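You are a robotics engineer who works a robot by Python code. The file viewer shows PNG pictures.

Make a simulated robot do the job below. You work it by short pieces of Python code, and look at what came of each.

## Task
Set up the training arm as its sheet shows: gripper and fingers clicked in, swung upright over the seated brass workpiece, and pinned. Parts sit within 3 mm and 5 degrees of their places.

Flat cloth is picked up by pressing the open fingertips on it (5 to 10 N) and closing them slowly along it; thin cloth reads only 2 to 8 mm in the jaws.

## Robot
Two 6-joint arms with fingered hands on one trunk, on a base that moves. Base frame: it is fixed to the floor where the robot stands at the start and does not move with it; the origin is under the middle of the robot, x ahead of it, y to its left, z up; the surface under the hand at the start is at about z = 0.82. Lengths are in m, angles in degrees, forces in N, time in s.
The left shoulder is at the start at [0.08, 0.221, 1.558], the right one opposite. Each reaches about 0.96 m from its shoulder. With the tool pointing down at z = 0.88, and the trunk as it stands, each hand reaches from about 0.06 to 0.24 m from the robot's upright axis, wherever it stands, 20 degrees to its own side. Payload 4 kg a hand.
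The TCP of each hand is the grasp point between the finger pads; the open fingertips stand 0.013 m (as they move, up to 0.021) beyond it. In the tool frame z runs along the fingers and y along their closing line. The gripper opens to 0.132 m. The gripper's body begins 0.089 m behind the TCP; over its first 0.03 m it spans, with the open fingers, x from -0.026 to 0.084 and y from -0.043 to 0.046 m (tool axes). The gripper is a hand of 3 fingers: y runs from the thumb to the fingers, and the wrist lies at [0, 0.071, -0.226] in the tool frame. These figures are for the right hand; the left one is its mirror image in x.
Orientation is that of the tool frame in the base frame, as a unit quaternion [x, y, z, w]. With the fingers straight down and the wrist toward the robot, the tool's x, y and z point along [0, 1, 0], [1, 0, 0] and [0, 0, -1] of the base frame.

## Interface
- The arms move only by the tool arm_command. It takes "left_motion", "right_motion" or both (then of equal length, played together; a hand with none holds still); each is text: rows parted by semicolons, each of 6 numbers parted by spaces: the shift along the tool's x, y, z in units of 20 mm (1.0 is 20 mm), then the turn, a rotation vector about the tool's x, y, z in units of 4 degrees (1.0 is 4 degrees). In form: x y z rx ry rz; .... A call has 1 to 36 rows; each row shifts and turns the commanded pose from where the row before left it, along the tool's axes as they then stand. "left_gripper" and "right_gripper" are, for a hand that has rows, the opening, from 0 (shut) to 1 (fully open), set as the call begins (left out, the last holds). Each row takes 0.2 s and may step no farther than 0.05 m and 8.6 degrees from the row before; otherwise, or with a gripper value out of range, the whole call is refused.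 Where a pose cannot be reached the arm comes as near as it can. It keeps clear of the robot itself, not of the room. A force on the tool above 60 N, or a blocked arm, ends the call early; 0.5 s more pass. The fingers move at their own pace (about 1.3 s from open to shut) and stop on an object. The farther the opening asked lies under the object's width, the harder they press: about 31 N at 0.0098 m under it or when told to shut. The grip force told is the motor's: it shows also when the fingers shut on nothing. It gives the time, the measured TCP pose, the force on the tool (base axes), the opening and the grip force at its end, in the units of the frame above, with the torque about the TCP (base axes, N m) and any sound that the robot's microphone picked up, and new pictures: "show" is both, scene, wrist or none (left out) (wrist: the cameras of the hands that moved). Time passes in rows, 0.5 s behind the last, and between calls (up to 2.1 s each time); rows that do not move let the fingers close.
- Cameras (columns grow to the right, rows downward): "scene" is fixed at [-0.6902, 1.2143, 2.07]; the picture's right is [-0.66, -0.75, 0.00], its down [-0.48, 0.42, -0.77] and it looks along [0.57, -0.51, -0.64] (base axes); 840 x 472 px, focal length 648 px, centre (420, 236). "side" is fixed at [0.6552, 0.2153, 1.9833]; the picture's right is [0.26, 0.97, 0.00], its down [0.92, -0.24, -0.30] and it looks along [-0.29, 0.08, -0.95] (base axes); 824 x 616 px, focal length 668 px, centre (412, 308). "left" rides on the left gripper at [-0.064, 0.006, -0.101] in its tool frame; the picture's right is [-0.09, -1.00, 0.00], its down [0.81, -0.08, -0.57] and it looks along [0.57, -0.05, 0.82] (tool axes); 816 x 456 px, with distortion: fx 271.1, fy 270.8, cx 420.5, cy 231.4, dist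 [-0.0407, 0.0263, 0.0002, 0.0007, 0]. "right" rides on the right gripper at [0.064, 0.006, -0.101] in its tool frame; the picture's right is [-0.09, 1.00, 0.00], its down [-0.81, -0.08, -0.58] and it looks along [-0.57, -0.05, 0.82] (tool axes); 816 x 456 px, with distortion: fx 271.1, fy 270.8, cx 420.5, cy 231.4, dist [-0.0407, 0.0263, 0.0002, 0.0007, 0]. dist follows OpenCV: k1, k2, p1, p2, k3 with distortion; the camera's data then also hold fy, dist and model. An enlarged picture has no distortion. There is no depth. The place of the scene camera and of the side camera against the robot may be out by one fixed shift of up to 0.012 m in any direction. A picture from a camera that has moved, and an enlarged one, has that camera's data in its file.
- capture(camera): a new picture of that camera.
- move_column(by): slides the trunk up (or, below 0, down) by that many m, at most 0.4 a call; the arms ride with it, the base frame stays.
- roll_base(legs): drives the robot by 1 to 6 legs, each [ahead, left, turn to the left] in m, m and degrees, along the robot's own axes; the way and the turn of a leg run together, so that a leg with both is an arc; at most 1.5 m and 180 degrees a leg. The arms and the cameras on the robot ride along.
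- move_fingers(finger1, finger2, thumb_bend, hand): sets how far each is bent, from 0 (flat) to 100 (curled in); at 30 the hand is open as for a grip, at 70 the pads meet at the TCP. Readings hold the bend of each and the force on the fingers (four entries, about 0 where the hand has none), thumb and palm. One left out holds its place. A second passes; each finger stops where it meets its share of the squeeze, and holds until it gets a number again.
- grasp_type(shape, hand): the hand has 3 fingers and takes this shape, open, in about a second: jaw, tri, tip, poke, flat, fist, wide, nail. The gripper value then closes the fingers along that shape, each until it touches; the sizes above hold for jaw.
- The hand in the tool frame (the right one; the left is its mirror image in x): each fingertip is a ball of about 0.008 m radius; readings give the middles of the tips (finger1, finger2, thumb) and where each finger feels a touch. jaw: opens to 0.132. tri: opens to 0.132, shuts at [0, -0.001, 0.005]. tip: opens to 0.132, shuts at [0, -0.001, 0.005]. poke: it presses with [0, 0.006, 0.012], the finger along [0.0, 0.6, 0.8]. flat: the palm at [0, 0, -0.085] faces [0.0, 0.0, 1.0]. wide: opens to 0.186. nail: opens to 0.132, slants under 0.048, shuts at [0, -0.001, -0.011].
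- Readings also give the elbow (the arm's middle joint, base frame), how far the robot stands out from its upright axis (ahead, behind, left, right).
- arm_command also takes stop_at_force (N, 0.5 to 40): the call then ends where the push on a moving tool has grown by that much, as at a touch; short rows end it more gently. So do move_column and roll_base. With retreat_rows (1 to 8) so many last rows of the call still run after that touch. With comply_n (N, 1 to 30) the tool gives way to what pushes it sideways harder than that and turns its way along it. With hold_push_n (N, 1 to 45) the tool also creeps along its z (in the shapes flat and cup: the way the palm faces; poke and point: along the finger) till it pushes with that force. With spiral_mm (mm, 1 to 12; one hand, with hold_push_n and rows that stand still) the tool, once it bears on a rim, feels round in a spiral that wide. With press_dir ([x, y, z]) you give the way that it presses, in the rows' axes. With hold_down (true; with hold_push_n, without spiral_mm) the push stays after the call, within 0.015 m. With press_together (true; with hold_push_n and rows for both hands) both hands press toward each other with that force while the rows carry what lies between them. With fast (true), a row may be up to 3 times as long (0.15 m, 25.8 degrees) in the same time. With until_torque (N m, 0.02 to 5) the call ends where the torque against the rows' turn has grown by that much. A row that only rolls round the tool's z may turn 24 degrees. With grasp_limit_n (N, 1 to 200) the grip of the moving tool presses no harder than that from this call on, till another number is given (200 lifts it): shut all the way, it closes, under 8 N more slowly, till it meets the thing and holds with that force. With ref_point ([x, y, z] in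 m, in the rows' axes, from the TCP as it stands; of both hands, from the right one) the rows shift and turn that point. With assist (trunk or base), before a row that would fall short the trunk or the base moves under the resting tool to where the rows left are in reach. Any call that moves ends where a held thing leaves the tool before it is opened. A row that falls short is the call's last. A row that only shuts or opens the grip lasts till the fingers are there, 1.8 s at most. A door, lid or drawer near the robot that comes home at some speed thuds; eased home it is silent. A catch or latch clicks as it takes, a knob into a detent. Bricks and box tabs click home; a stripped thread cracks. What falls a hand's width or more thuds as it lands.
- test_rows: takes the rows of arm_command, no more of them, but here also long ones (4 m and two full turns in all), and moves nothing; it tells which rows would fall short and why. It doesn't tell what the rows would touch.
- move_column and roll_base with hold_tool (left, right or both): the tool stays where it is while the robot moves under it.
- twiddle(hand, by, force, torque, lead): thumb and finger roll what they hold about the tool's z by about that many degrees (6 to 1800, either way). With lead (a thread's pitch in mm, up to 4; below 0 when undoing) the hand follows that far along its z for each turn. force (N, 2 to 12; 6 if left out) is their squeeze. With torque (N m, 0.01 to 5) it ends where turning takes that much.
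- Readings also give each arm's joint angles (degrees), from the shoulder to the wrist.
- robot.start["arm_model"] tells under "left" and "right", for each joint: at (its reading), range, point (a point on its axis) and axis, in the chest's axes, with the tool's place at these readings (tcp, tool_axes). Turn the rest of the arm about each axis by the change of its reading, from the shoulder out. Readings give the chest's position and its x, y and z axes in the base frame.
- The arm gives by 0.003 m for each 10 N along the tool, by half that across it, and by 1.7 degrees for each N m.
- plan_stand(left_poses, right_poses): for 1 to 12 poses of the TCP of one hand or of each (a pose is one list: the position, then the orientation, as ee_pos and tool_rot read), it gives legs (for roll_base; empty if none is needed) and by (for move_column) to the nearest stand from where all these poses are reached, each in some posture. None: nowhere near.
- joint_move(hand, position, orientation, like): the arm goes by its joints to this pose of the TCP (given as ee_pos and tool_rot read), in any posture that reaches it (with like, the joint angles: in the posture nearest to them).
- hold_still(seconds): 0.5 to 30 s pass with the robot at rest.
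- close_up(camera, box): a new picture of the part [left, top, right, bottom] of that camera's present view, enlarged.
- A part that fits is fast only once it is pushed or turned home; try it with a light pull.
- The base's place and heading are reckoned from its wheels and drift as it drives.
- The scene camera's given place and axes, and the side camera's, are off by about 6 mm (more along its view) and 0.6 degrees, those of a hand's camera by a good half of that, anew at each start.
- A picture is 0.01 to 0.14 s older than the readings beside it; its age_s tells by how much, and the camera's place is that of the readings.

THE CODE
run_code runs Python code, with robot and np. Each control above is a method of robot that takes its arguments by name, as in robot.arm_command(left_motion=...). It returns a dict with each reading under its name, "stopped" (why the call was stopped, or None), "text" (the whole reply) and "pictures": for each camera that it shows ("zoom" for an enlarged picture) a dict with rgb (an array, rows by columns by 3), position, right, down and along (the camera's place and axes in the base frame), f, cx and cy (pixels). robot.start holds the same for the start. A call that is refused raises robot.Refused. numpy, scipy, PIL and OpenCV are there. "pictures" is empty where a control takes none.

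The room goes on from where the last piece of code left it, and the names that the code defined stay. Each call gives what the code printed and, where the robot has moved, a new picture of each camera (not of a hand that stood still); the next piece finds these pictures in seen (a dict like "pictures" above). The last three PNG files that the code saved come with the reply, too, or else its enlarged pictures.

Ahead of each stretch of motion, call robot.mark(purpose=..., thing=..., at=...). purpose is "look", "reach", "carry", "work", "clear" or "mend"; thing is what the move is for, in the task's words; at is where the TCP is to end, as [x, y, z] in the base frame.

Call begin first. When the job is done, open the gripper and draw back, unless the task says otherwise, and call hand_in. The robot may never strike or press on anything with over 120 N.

Request:
begin()

```text
The code runs in /workdir/runs/start0.
time: 0.0
left_ee_pos: [0.5682, 0.3996, 0.9427]
left_tool_rot: [0.707, 0.707, 0.0, -0.001]
left_contact_force: [0.0, -0.1, 0.3]
left_ft_torque: [0.01, -0.01, -0.01]
left_opening: 0.1319
left_finger_force: 0.1
left_shape: jaw
left_bend: [30.0, 30.0, 30.0]
left_finger forces: [0.0, 0.0, 0.0, 0.1, 0.1, 0.1]
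left_fingertips: [[-0.0121, 0.074, 0.0051], [0.0124, 0.0741, 0.005], [-0.0001, -0.0747, 0.0044]]
left_joint angles: [17.8, 37.6, 0.0, 39.4, -12.5, -114.9, -19.1]
left_elbow: [0.3255, 0.3002, 1.2859]
right_ee_pos: [0.5996, -0.221, 0.9424]
right_tool_rot: [0.707, 0.707, -0.001, -0.001]
right_contact_force: [0.7, 0.5, 0.1]
right_ft_torque: [0.01, 0.01, -0.03]
right_opening: 0.132
right_finger_force: 0.2
right_shape: jaw
right_bend: [30.0, 30.0, 30.0]
right_finger forces: [0.0, 0.1, 0.1, 0.1, 0.0, 0.1]
right_fingertips: [[0.011, 0.0735, 0.0046], [-0.0119, 0.0754, 0.0048], [-0.0006, -0.0748, 0.0042]]
right_joint angles: [0.0, 38.8, 0.0, 37.3, 0.0, -115.9, 0.0]
right_elbow: [0.3415, -0.2204, 1.2893]
trunk travel left (down, up): [-0.811, 0.029]
robot x, y, heading: [-0.0018, 0.0034, -0.0]
stands out: [0.726, 0.29, 0.449, 0.292]
chest position: [0.0047, 0.0012, 1.559]
chest axes: [[1.0, 0.0, -0.0035], [0.0, 1.0, -0.0005], [0.0035, 0.0005, 1.0]]
at 0 s; pictures: scene, right, left, side
```

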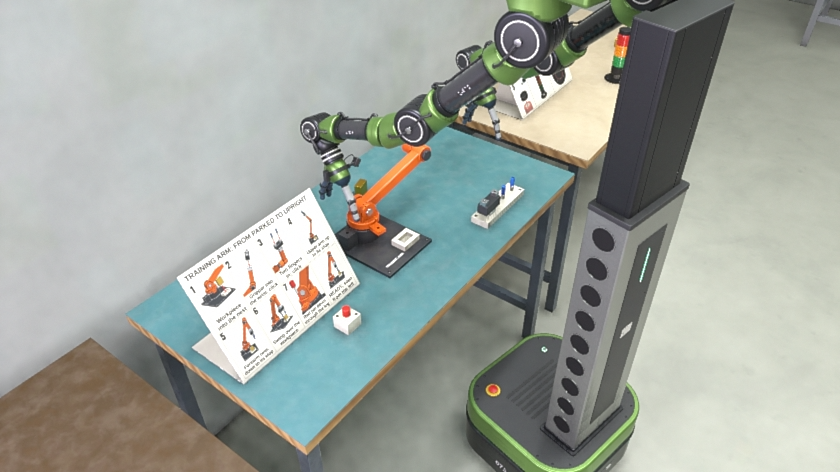

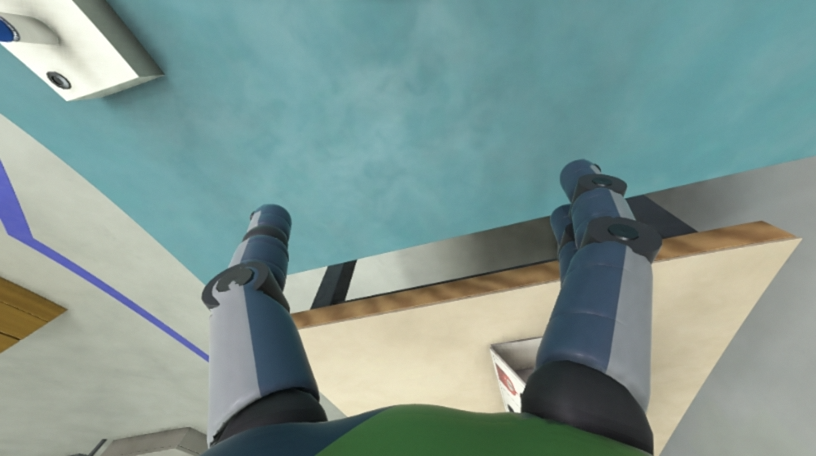

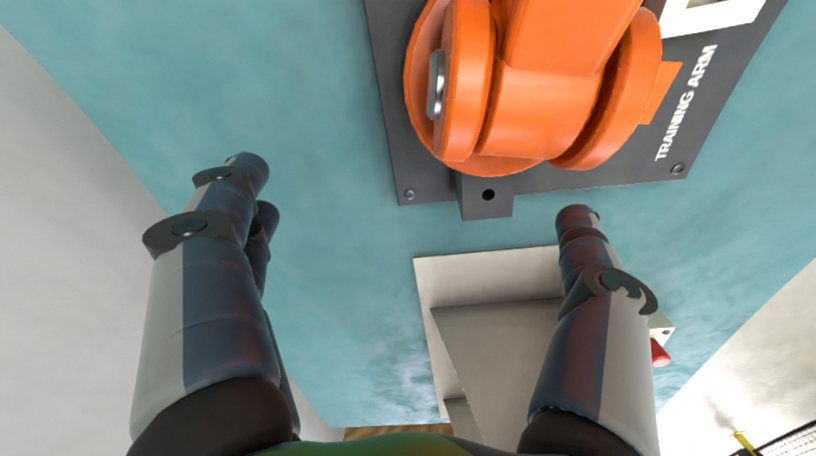

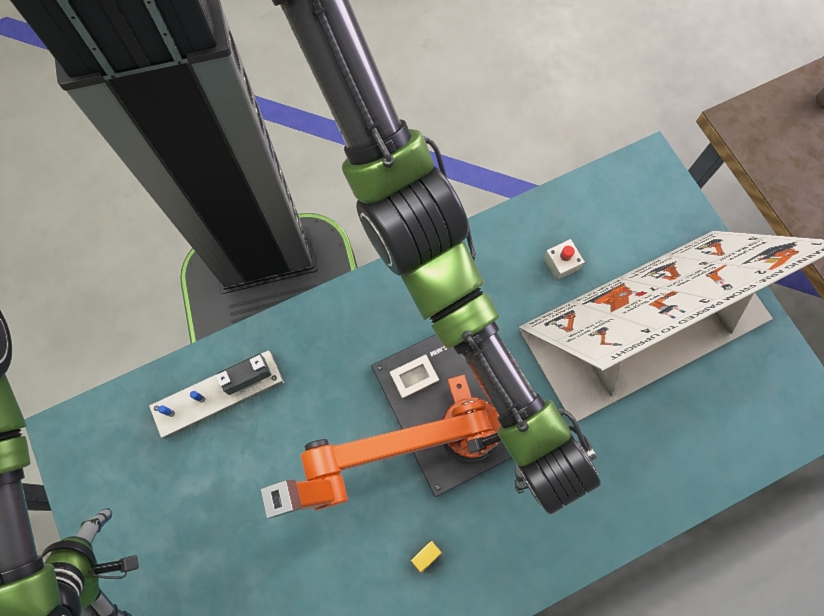

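```python
from PIL import Image
import json
print(robot.start.keys())
print({k:{kk:(vv if kk!='rgb' else vv.shape) for kk,vv in v.items()} for k,v in robot.start['pictures'].items()})
r=robot.close_up(camera='scene',box=[170,180,370,390])
r=robot.close_up(camera='scene',box=[180,220,290,330])
r=robot.close_up(camera='scene',box=[255,185,365,295])
```

```text
dict_keys(['stopped', 'text', 'time', 'left_ee_pos', 'left_tool_rot', 'left_contact_force', 'left_ft_torque', 'left_opening', 'left_finger_force', 'left_shape', 'left_bend', 'left_finger forces', 'left_fingertips', 'left_joint angles', 'left_elbow', 'right_ee_pos', 'right_tool_rot', 'right_contact_force', 'right_ft_torque', 'right_opening', 'right_finger_force', 'right_shape', 'right_bend', 'right_finger forces', 'right_fingertips', 'right_joint angles', 'right_elbow', 'trunk travel left (down, up)', 'robot x, y, heading', 'stands out', 'chest position', 'chest axes', 'pictures', 'arm_model'])
{'scene': {'position': array([-0.6902,  1.2143,  2.07  ]), 'right': array([-0.6644, -0.7474,  0.    ]), 'down': array([-0.4776,  0.4245, -0.7692]), 'along': array([ 0.5749, -0.5111, -0.639 ]), 'f': 648.4, 'cx': 420.0, 'cy': 236.0, 'age_s': 0.046, 'rgb': (472, 840, 3)}, 'right': {'position': array([ 0.606 , -0.1565,  1.0428]), 'right': array([ 0.9958, -0.0915, -0.0035]), 'down': array([-0.0729, -0.8141,  0.5761]), 'along': array([-0.0555, -0.5734, -0.8174]), 'f': 271.1, 'cx': 420.5, 'cy': 231.4, 'fy': 270.8, 'dist': array([-0.0407,  0.0263,  0.0002,  0.0007,  0.    ]), 'model': 'radial', 'age_s': 0.037, 'rgb': (456, 816, 3)}, 'left': {'position': array([0.5753, 0.3353, 1.0439]), 'right': array([-9.956e-01, -9.390e-02,  2.000e-04]), 'down': array([-0.0767,  0.8146,  0.575 ]), 'along': array([-0.0543,  0.5724, -0.8181]), 'f': 271.1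, 'cx': 420.5, 'cy': 231.4, 'fy': 270.8, 'dist': array([-0.0407,  0.0263,  0.0002,  0.0007,  0.    ]), 'model': 'radial', 'age_s': 0.043, 'rgb': (456, 816, 3)}, 'side': {'position': array([0.6552, 0.2153, 1.9833]), 'right': array([0.2563, 0.9666, 0.    ]), 'down': array([ 0.9214, -0.2443, -0.3024]), 'along': array([-0.2923,  0.0775, -0.9532]), 'f': 667.9, 'cx': 412.0, 'cy': 308.0, 'age_s': 0.029, 'rgb': (616, 824, 3)}}
at 0 s; pictures: 002_zoom.png, 003_zoom.png, 004_zoom.png
```

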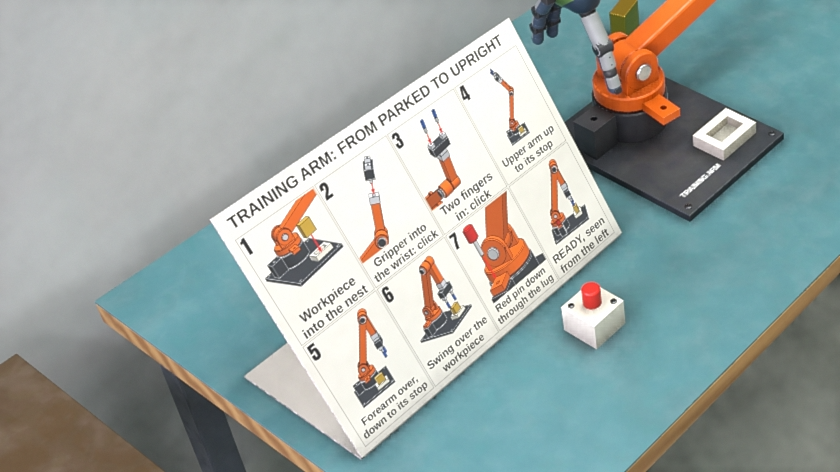

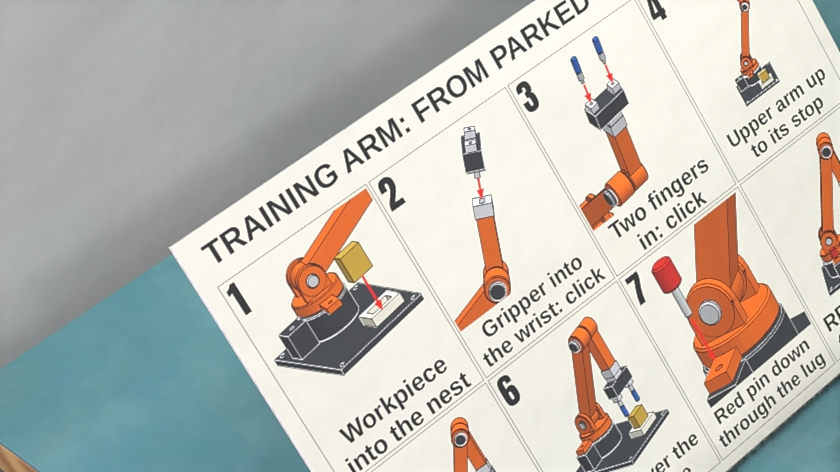

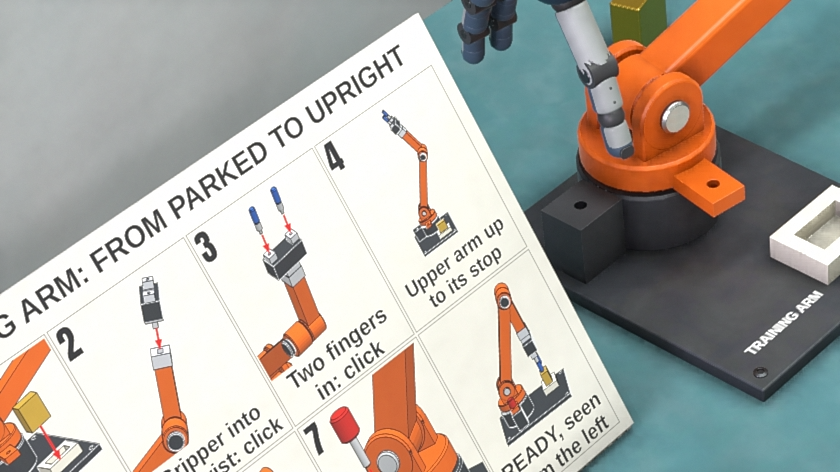

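```python
import cv2
def save(a,n): Image.fromarray(a).save(n)
# make mosaic at 6x
def mosaic(cam,box,s=6):
    W,H=(840,472) if cam=='scene' else ((824,616) if cam=='side' else (816,456))
    l,t,r,b=box
    out=np.zeros(((b-t)*s,(r-l)*s,3),np.uint8)
    tw,th=W//s,H//s
    for y in range(t,b,th-6):
        for x in range(l,r,tw-6):
            z=robot.close_up(camera=cam,box=[x,y,x+tw,y+th])['pictures']['zoom']
            P=robot.start['pictures'][cam]
            # map mosaic pixels -> rays -> zoom
            gx,gy=np.meshgrid(np.arange(out.shape[1]),np.arange(out.shape[0]))
            u=l+(gx+.5)/s; v=t+(gy+.5)/s
            d=((u-P['cx'])/P['f'])[...,None]*P['right']+((v-P['cy'])/P['f'])[...,None]*P['down']+P['along']
            zz=d@z['along']; uu=d@z['right']/zz*z['f']+z['cx']-.5; vv=d@z['down']/zz*z['f']+z['cy']-.5
            m=(uu>=0)&(vv>=0)&(uu<z['rgb'].shape[1]-1)&(vv<z['rgb'].shape[0]-1)
            w=cv2.remap(z['rgb'],uu.astype(np.float32),vv.astype(np.float32),cv2.INTER_CUBIC)
            out[m]=w[m]
    return out
z=robot.close_up(camera='scene',box=[180,220,290,330])['pictures']['zoom']
print({k:v for k,v in z.items() if k!='rgb'})
M=mosaic('scene',[170,180,370,390])
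src=np.float32([[178,277],[311,188],[358,284],[243,381]])
src=(src-[170,180])*6
dst=np.float32([[0,0],[1600,0],[1600,1100],[0,1100]])
Hh=cv2.getPerspectiveTransform(src.astype(np.float32),dst)
S=cv2.warpPerspective(M,Hh,(1600,1100),flags=cv2.INTER_CUBIC)
save(S,'sheet.png')
```

```text
{'position': array([-0.6902,  1.2143,  2.07  ]), 'right': array([-0.6644, -0.7474,  0.    ]), 'down': array([-0.4776,  0.4245, -0.7692]), 'along': array([ 0.5749, -0.5111, -0.639 ]), 'f': 2782.2, 'cx': 1213.8, 'cy': 68.7, 'age_s': 0.046}
at 0 s; pictures: sheet.png
```

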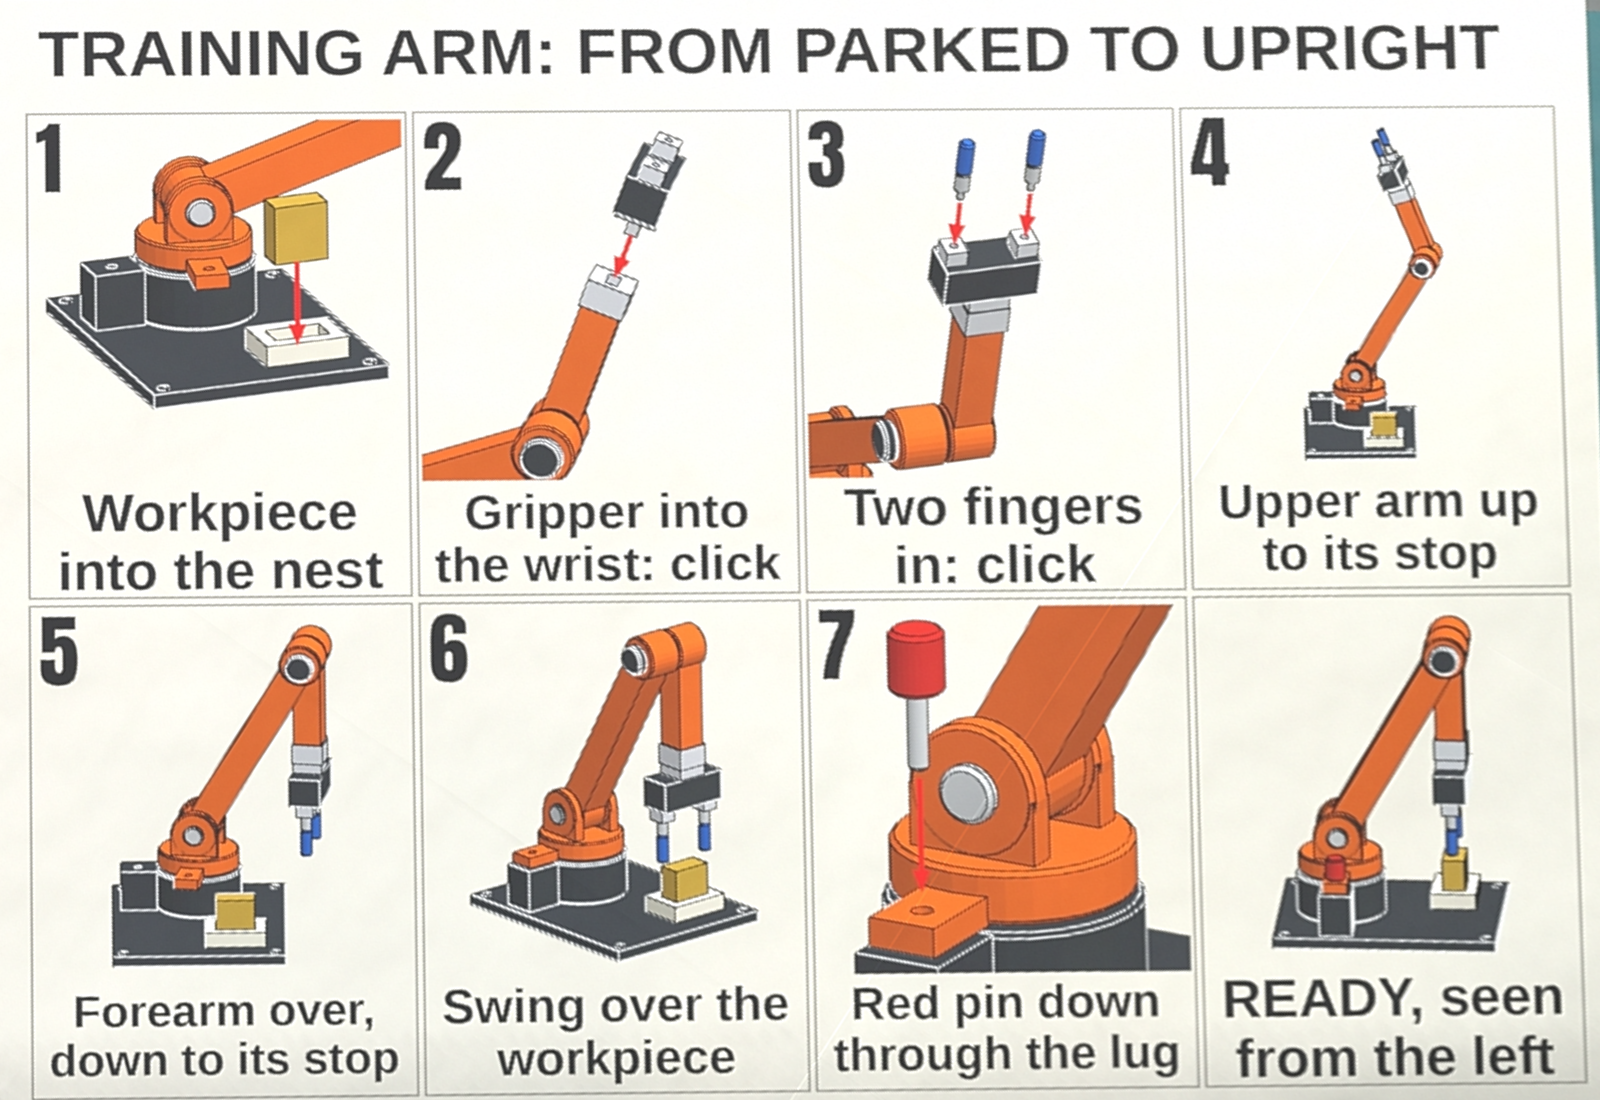

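```python
A=mosaic('scene',[320,110,540,290]); save(A,'a.png')
B=mosaic('side',[240,320,540,600],s=5); save(B,'b.png')
C=mosaic('side',[140,330,300,450],s=6); save(C,'c.png')
```

```text
Traceback (most recent call last):
  File "code3", line 3, in <module>
    B=mosaic('side',[240,320,540,600],s=5); save(B,'b.png')
  File "code2", line 12, in mosaic
    z=robot.close_up(camera=cam,box=[x,y,x+tw,y+th])['pictures']['zoom']
      ~~~~~~~~~~~~~~^^^^^^^^^^^^^^^^^^^^^^^^^^^^^^^^
Refused: 677 is not a number from 0 to 616
at 0 s; pictures: a.png
```

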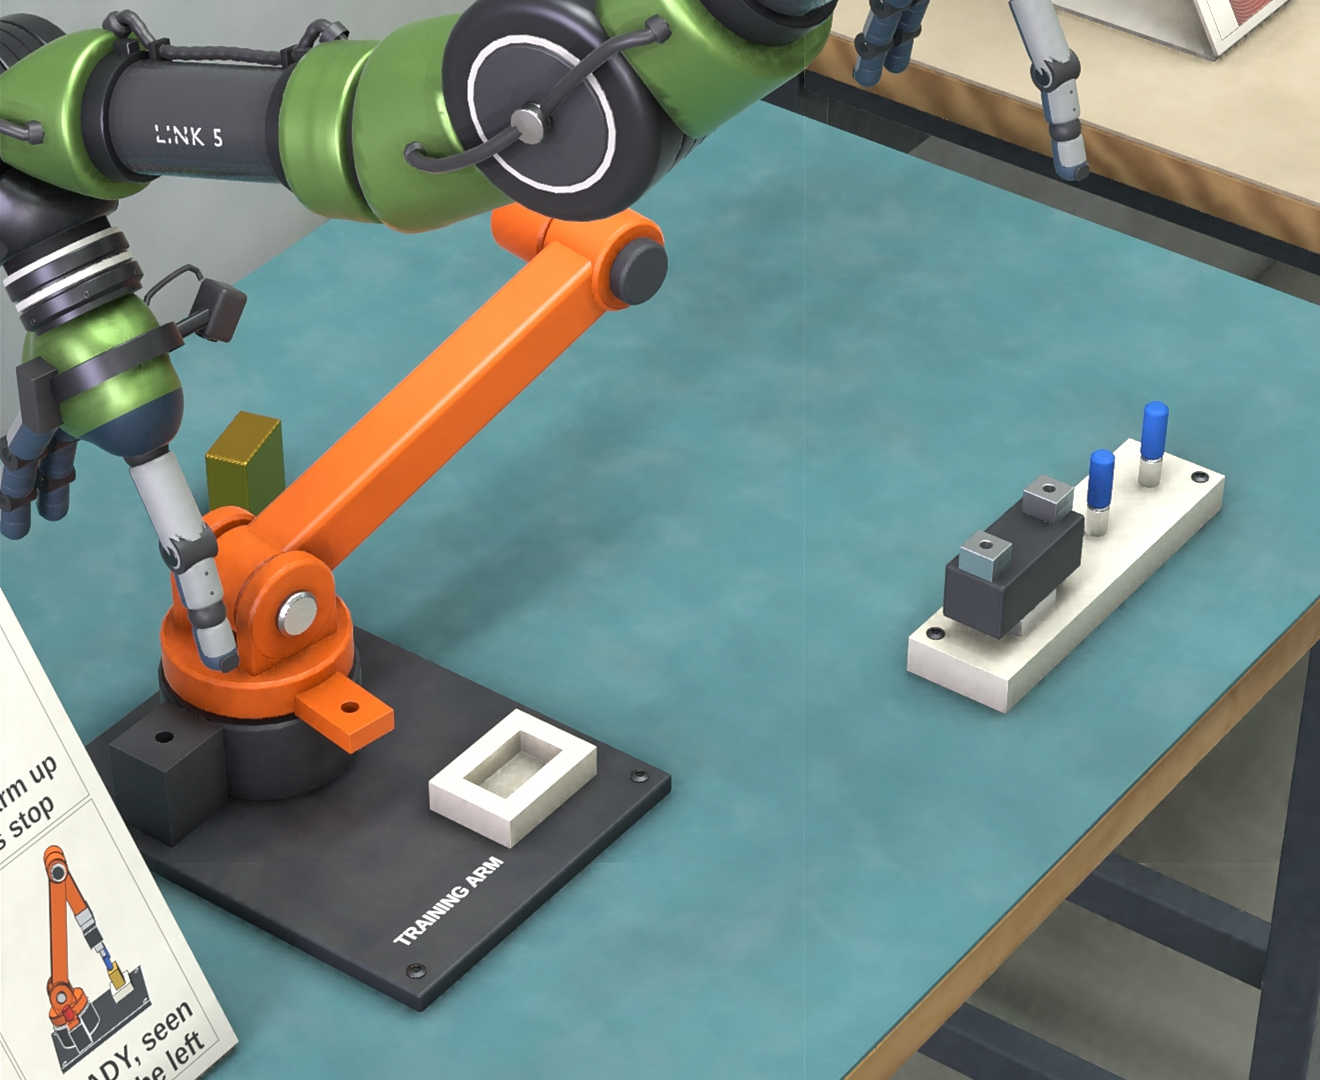

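```python
SZ={'scene':(840,472),'side':(824,616),'left':(816,456),'right':(816,456)}
def mosaic(cam,box,s=6,P=None):
    W,H=SZ[cam]
    l,t,r,b=box
    out=np.zeros(((b-t)*s,(r-l)*s,3),np.uint8)
    tw,th=W//min(s,6),H//min(s,6)
    if P is None: P=robot.start['pictures'][cam]
    gx,gy=np.meshgrid(np.arange(out.shape[1]),np.arange(out.shape[0]))
    u=l+(gx+.5)/s; v=t+(gy+.5)/s
    d=((u-P['cx'])/P['f'])[...,None]*P['right']+((v-P['cy'])/P['f'])[...,None]*P['down']+P['along']
    for y in range(t,b,th-6):
        for x in range(l,r,tw-6):
            x_=min(x,W-tw); y_=min(y,H-th)
            z=robot.close_up(camera=cam,box=[x_,y_,x_+tw,y_+th])['pictures']['zoom']
            zz=d@z['along']; uu=d@z['right']/zz*z['f']+z['cx']-.5; vv=d@z['down']/zz*z['f']+z['cy']-.5
            m=(uu>=0)&(vv>=0)&(uu<z['rgb'].shape[1]-1)&(vv<z['rgb'].shape[0]-1)
            w=cv2.remap(z['rgb'],uu.astype(np.float32),vv.astype(np.float32),cv2.INTER_CUBIC)
            out[m]=w[m]
    return out
B=mosaic('side',[250,330,530,590],s=5); save(B,'b.png')
C=mosaic('side',[140,330,300,450],s=8); save(C,'c.png')
```

```text
at 0 s; pictures: b.png, c.png
```

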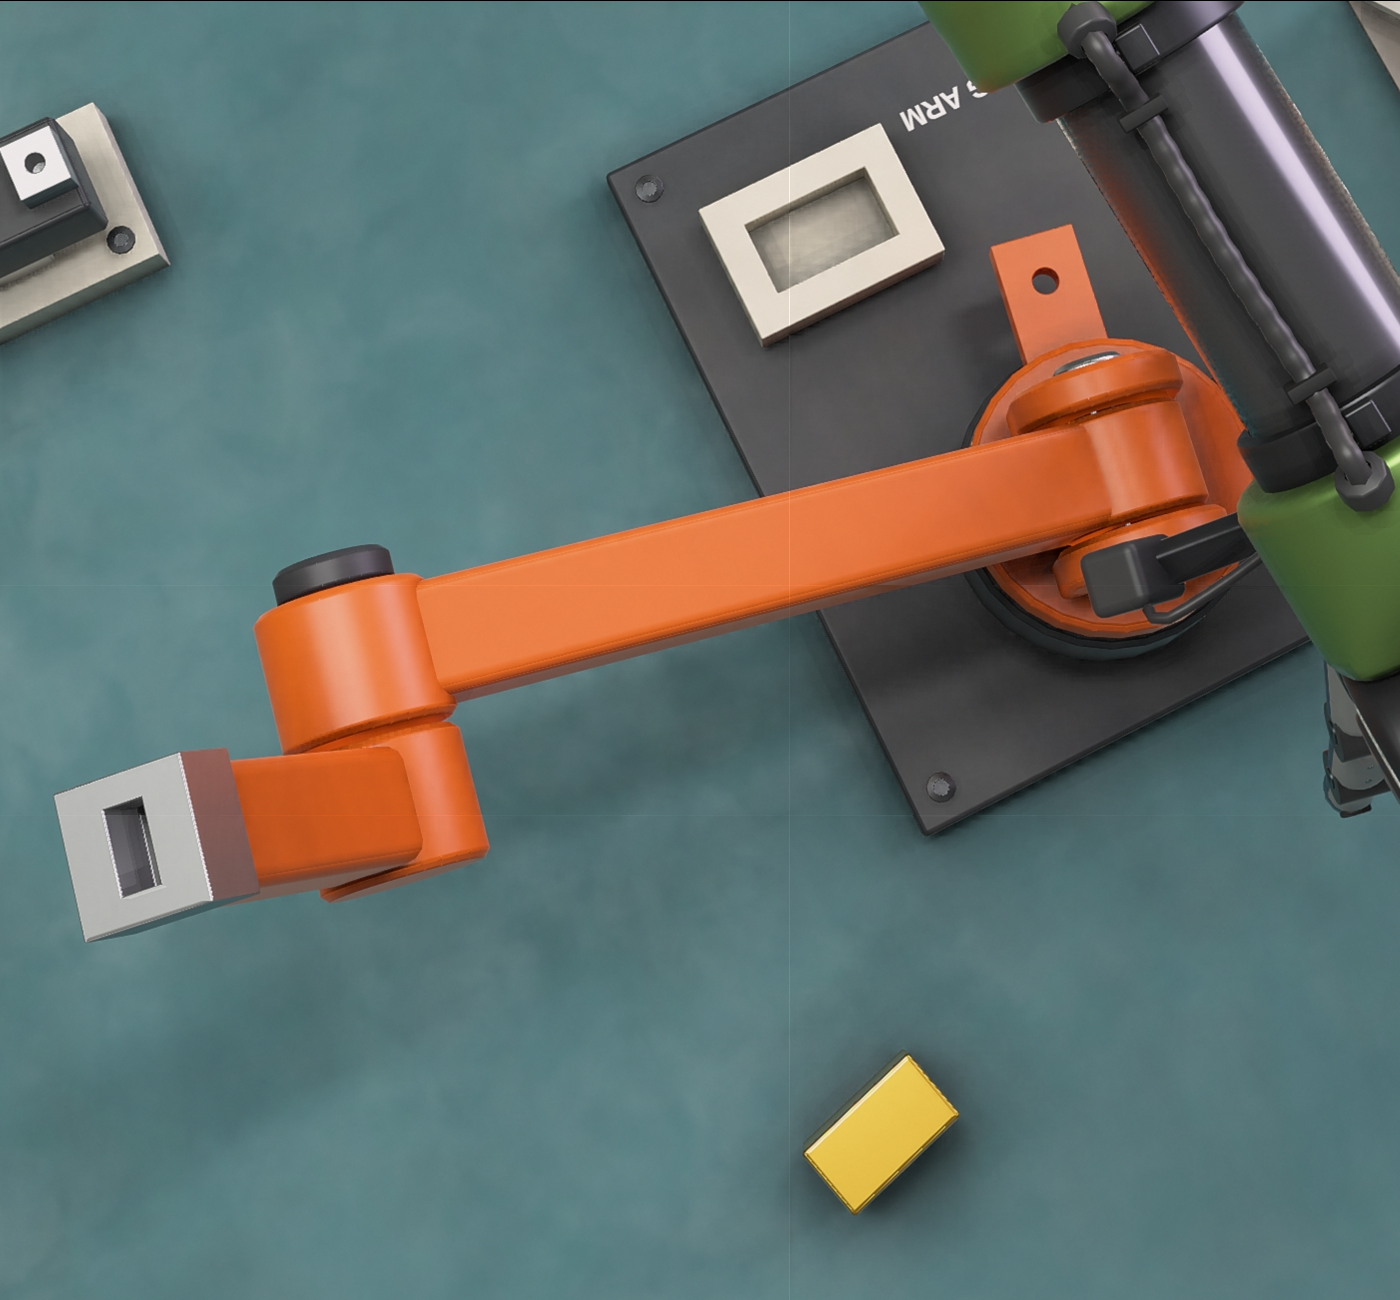

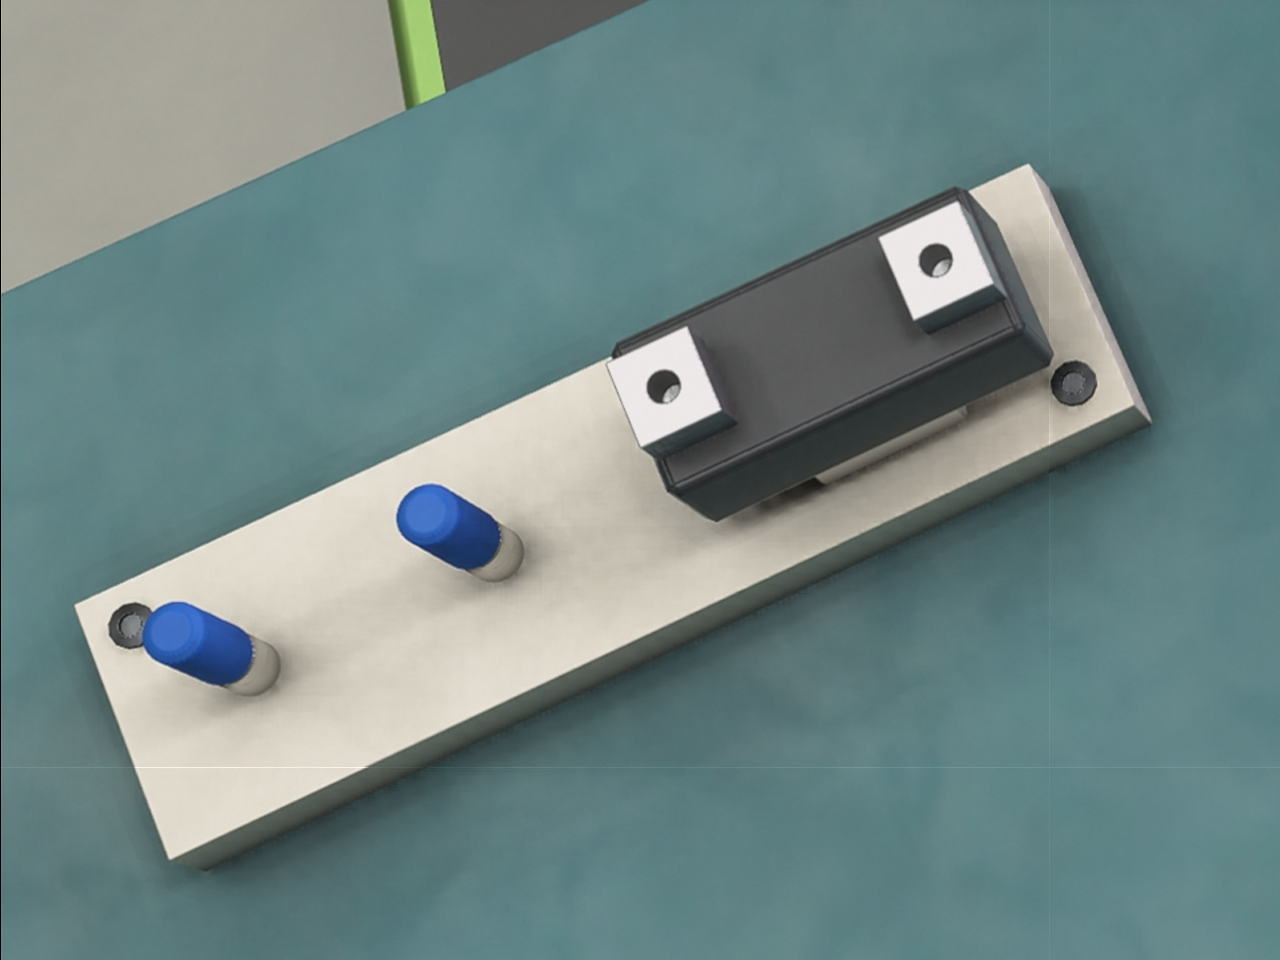

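```python
np.set_printoptions(precision=4,suppress=True,linewidth=150)
P0=robot.start['pictures']
def ray(P,u,v):
    d=(u-P['cx'])/P['f']*P['right']+(v-P['cy'])/P['f']*P['down']+P['along']
    return np.array(P['position']),d/np.linalg.norm(d)
def tri(rays):
    A=np.zeros((3,3));b=np.zeros(3)
    for o,d in rays:
        Mx=np.eye(3)-np.outer(d,d);A+=Mx;b+=Mx@o
    p=np.linalg.solve(A,b)
    return p,[float(np.linalg.norm(np.cross(p-o,d))) for o,d in rays]
def onz(r,z):
    o,d=r;return o+d*(z-o[2])/d[2]
def proj(P,p):
    q=np.asarray(p)-P['position'];z=q@P['along']
    return np.array([q@P['right']/z*P['f']+P['cx'],q@P['down']/z*P['f']+P['cy']])
pa=lambda u,v:(320+u/6,110+v/6)
pb=lambda u,v:(250+u/5,330+v/5)
pc=lambda u,v:(140+u/8,330+v/8)
pairs={
'nest+x-y':(pa(519,709),pb(762,343)),'nest-x-y':(pa(597,753),pb(699,211)),'nest-x+y':(pa(511,822),pb(882,124)),'nest+x+y':(pa(429,780),pb(944,252)),
'nin+x-y':(pa(521,731),pb(779,293)),'nin-x-y':(pa(563,753),pb(744,222)),'nin-x+y':(pa(506,800),pb(865,167)),'nin+x+y':(pa(463,777),pb(899,237)),
'lughole':(pa(350,708),pb(1045,281)),'lug-x-y':(pa(394,714),pb(990,247)),'lug-x+y':(pa(351,734),pb(1072,225)),
'screw-x-y':(pa(640,775),pb(650,188)),
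'brass-x+y':(pa(246,464),pb(908,1054)),'brass+x+y':(pa(206,457),pb(959,1113)),'brass+x-y':(pa(241,411),pb(855,1213)),'brass-x-y':(pa(281,419),pb(804,1154)),
'ghole+y':(pa(986,545),pc(936,260)),'ghole-y':(pa(1049,488),pc(664,386)),
'f1top':(pa(1102,456),pc(428,514)),'f2top':(pa(1156,408),pc(174,632)),
'tscrew+y':(pa(935,633),pc(1074,383)),'tscrew-y':(pa(1200,477),pc(131,625)),
'tray-x+y':(pa(1007,680),pc(1029,164)),'tray+x+y':(pa(908,637),pc(1134,403)),'tray+x-y':(pa(1131,438),pc(169,859)),'tray-x-y':(pa(1225,476),pc(75,605)),
}
for k,(a,b) in pairs.items():
    p,e=tri([ray(P0['scene'],*a),ray(P0['side'],*b)]);print(k,p,np.round(e[0],4))
D=mosaic('scene',[320,295,380,345],s=12); E=mosaic('side',[535,230,595,285],s=12)
save(np.vstack([D,E]),'d.png')
F=mosaic('side',[0,490,150,616],s=6); save(F,'f.png')
G=mosaic('scene',[440,30,540,150],s=8); save(G,'g.png')
```

```text
nest+x-y [0.4597 0.2484 0.8531] 0.0019
nest-x-y [0.4099 0.2397 0.8509] 0.0011
nest-x+y [0.3964 0.3079 0.8537] 0.0019
nest+x+y [0.4459 0.3171 0.8542] 0.0013
nin+x-y [0.445  0.2589 0.8537] 0.0013
nin-x-y [0.4184 0.2539 0.8535] 0.0007
nin-x+y [0.41   0.2987 0.8538] 0.0014
nin+x+y [0.4367 0.3034 0.8542] 0.0015
lughole [0.4718 0.3429 0.8974] 0.0011
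lug-x-y [0.4559 0.3287 0.8957] 0.001
lug-x+y [0.4558 0.356  0.8982] 0.0018
screw-x-y [0.3946 0.2252 0.8382] 0.0013
brass-x+y [0.6929 0.2365 0.8726] 0.0007
brass+x+y [0.7139 0.2473 0.8711] 0.0008
brass+x-y [0.7337 0.2083 0.8726] 0.0006
brass-x-y [0.713  0.1973 0.873 ] 0.0008
ghole+y [0.3507 0.0314 0.9079] 0.0006
ghole-y [ 0.3626 -0.027   0.9086] 0.0005
f1top [ 0.3737 -0.0806  0.8975] 0.0001
f2top [ 0.3845 -0.1343  0.8976] 0.0
tscrew+y [0.3683 0.0451 0.849 ] 0.0005
tscrew-y [ 0.3688 -0.1583  0.8498] 0.0001
tray-x+y [0.3178 0.0449 0.8483] 0.0006
tray+x+y [0.3758 0.0567 0.8481] 0.0004
tray+x-y [ 0.4193 -0.1585  0.8486] 0.0005
tray-x-y [ 0.3612 -0.1697  0.849 ] 0.0003
at 0 s; pictures: d.png, f.png, g.png
```

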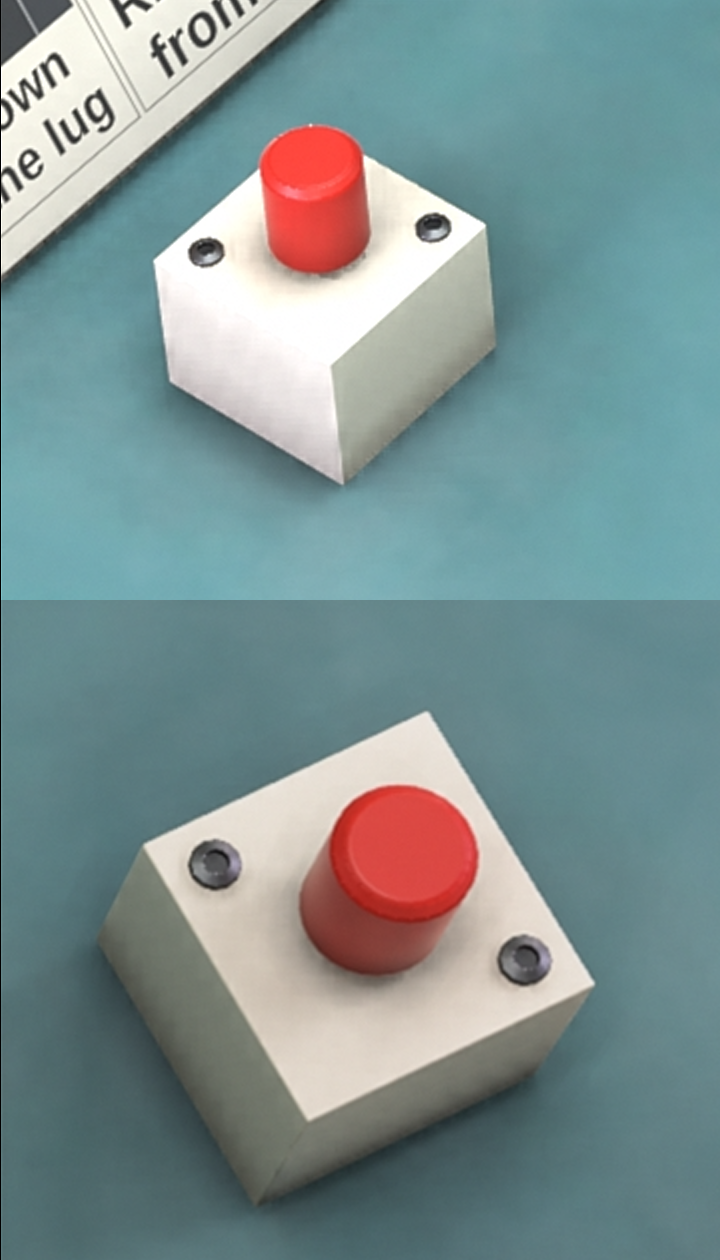

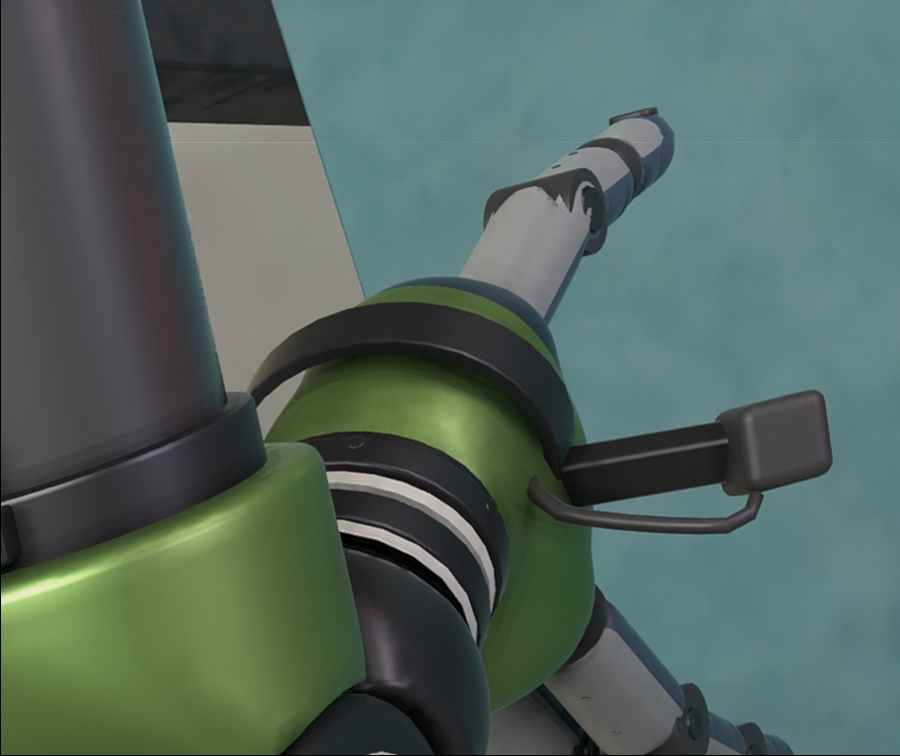

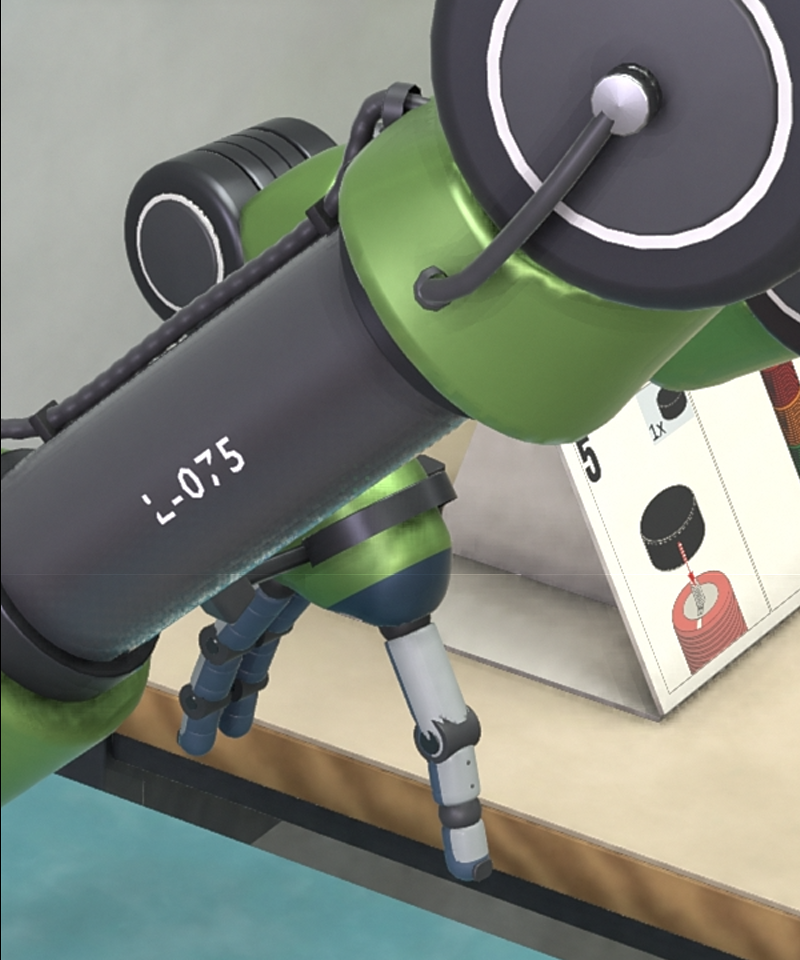

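```python
print(json.dumps(robot.start['arm_model'],default=lambda o:o.tolist() if hasattr(o,'tolist') else str(o)))
zl=robot.close_up(camera='left',box=[340,0,780,246])['pictures']['zoom']
zr=robot.close_up(camera='right',box=[0,0,220,123])['pictures']['zoom']
for z in (zl,zr): print({k:v for k,v in z.items() if k!='rgb'},z['rgb'].shape)
save(cv2.resize(zl['rgb'],None,fx=2,fy=2,interpolation=cv2.INTER_CUBIC),'zl.png')
save(cv2.resize(zr['rgb'],None,fx=2,fy=2,interpolation=cv2.INTER_CUBIC),'zr.png')
```

```text
{"left": {"at": [17.76, 37.56, 0.0, 39.39, -12.45, -114.93, -19.12], "range": [[-107.0, 107.0], [-66.0, 124.0], [0.0, 0.0], [2.0, 147.0], [-164.0, 164.0], [-115.0, 115.0], [-172.0, 172.0]], "point": [[0.0742, 0.22, 0.1041], [0.0746, 0.22, 0.0005], [0.1402, 0.241, -0.0884], [0.3219, 0.2991, -0.2727], [0.4155, 0.329, -0.334], [0.6314, 0.3982, -0.3857], [0.5867, 0.3982, -0.4396]], "axis": [[-0.0035, -0.0005, 1.0], [0.305, -0.9523, 0.0006], [0.0, 0.0, 0.0], [0.305, -0.9523, 0.0006], [-0.9286, -0.2973, 0.2223], [0.2523, -0.9447, -0.2097], [0.6384, -0.0004, 0.7697]], "slides": [false, false, false, false, false, false, false], "tcp": [0.562, 0.3983, -0.6117], "tool_axes": [[-0.0001, 1.0, 0.0006], [1.0, 0.0001, 0.0058], [0.0058, 0.0006, -1.0]]}, "right": {"at": [0.0, 38.79, 0.0, 37.26, -0.01, -115.91, 0.0], "range": [[-107.0, 107.0], [-66.0, 124.0], [0.0, 0.0], [2.0, 147.0], [-164.0, 164.0], [-115.0, 115.0], [-172.0, 172.0]], "point": [[0.0742, -0.2217, 0.1039], [0.0746, -0.2216, 0.0003], [0.1453, -0.2216, -0.0872], [0.34, -0.2215, -0.2673], [0.4373, -0.2215, -0.3302], [0.6632, -0.2215, -0.3855], [0.6185, -0.2214, -0.4394]], "axis": [[0.0035, 0.0005, -1.0], [-0.0001, -1.0, -0.0005], [0.0, 0.0, 0.0], [-0.0001, -1.0, -0.0005], [0.9713, 0.0001, -0.2378], [0.0, -1.0, -0.0004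], [-0.6384, 0.0004, -0.7697]], "slides": [false, false, false, false, false, false, false], "tcp": [0.5937, -0.2214, -0.6115], "tool_axes": [[0.0, 1.0, 0.0004], [1.0, 0.0, 0.0057], [0.0057, 0.0004, -1.0]]}}
{'position': array([0.5753, 0.3353, 1.0439]), 'right': array([-0.9956, -0.0939,  0.0002]), 'down': array([-0.0767,  0.8146,  0.575 ]), 'along': array([-0.0543,  0.5724, -0.8181]), 'f': 490.3, 'cx': 160.4, 'cy': 425.9, 'age_s': 0.043} (453, 816, 3)
{'position': array([ 0.606 , -0.1565,  1.0428]), 'right': array([ 0.9958, -0.0915, -0.0035]), 'down': array([-0.0729, -0.8141,  0.5761]), 'along': array([-0.0555, -0.5734, -0.8174]), 'f': 942.2, 'cx': 1458.9, 'cy': 813.0, 'age_s': 0.037} (453, 816, 3)
at 0 s; pictures: zl.png, zr.png
```

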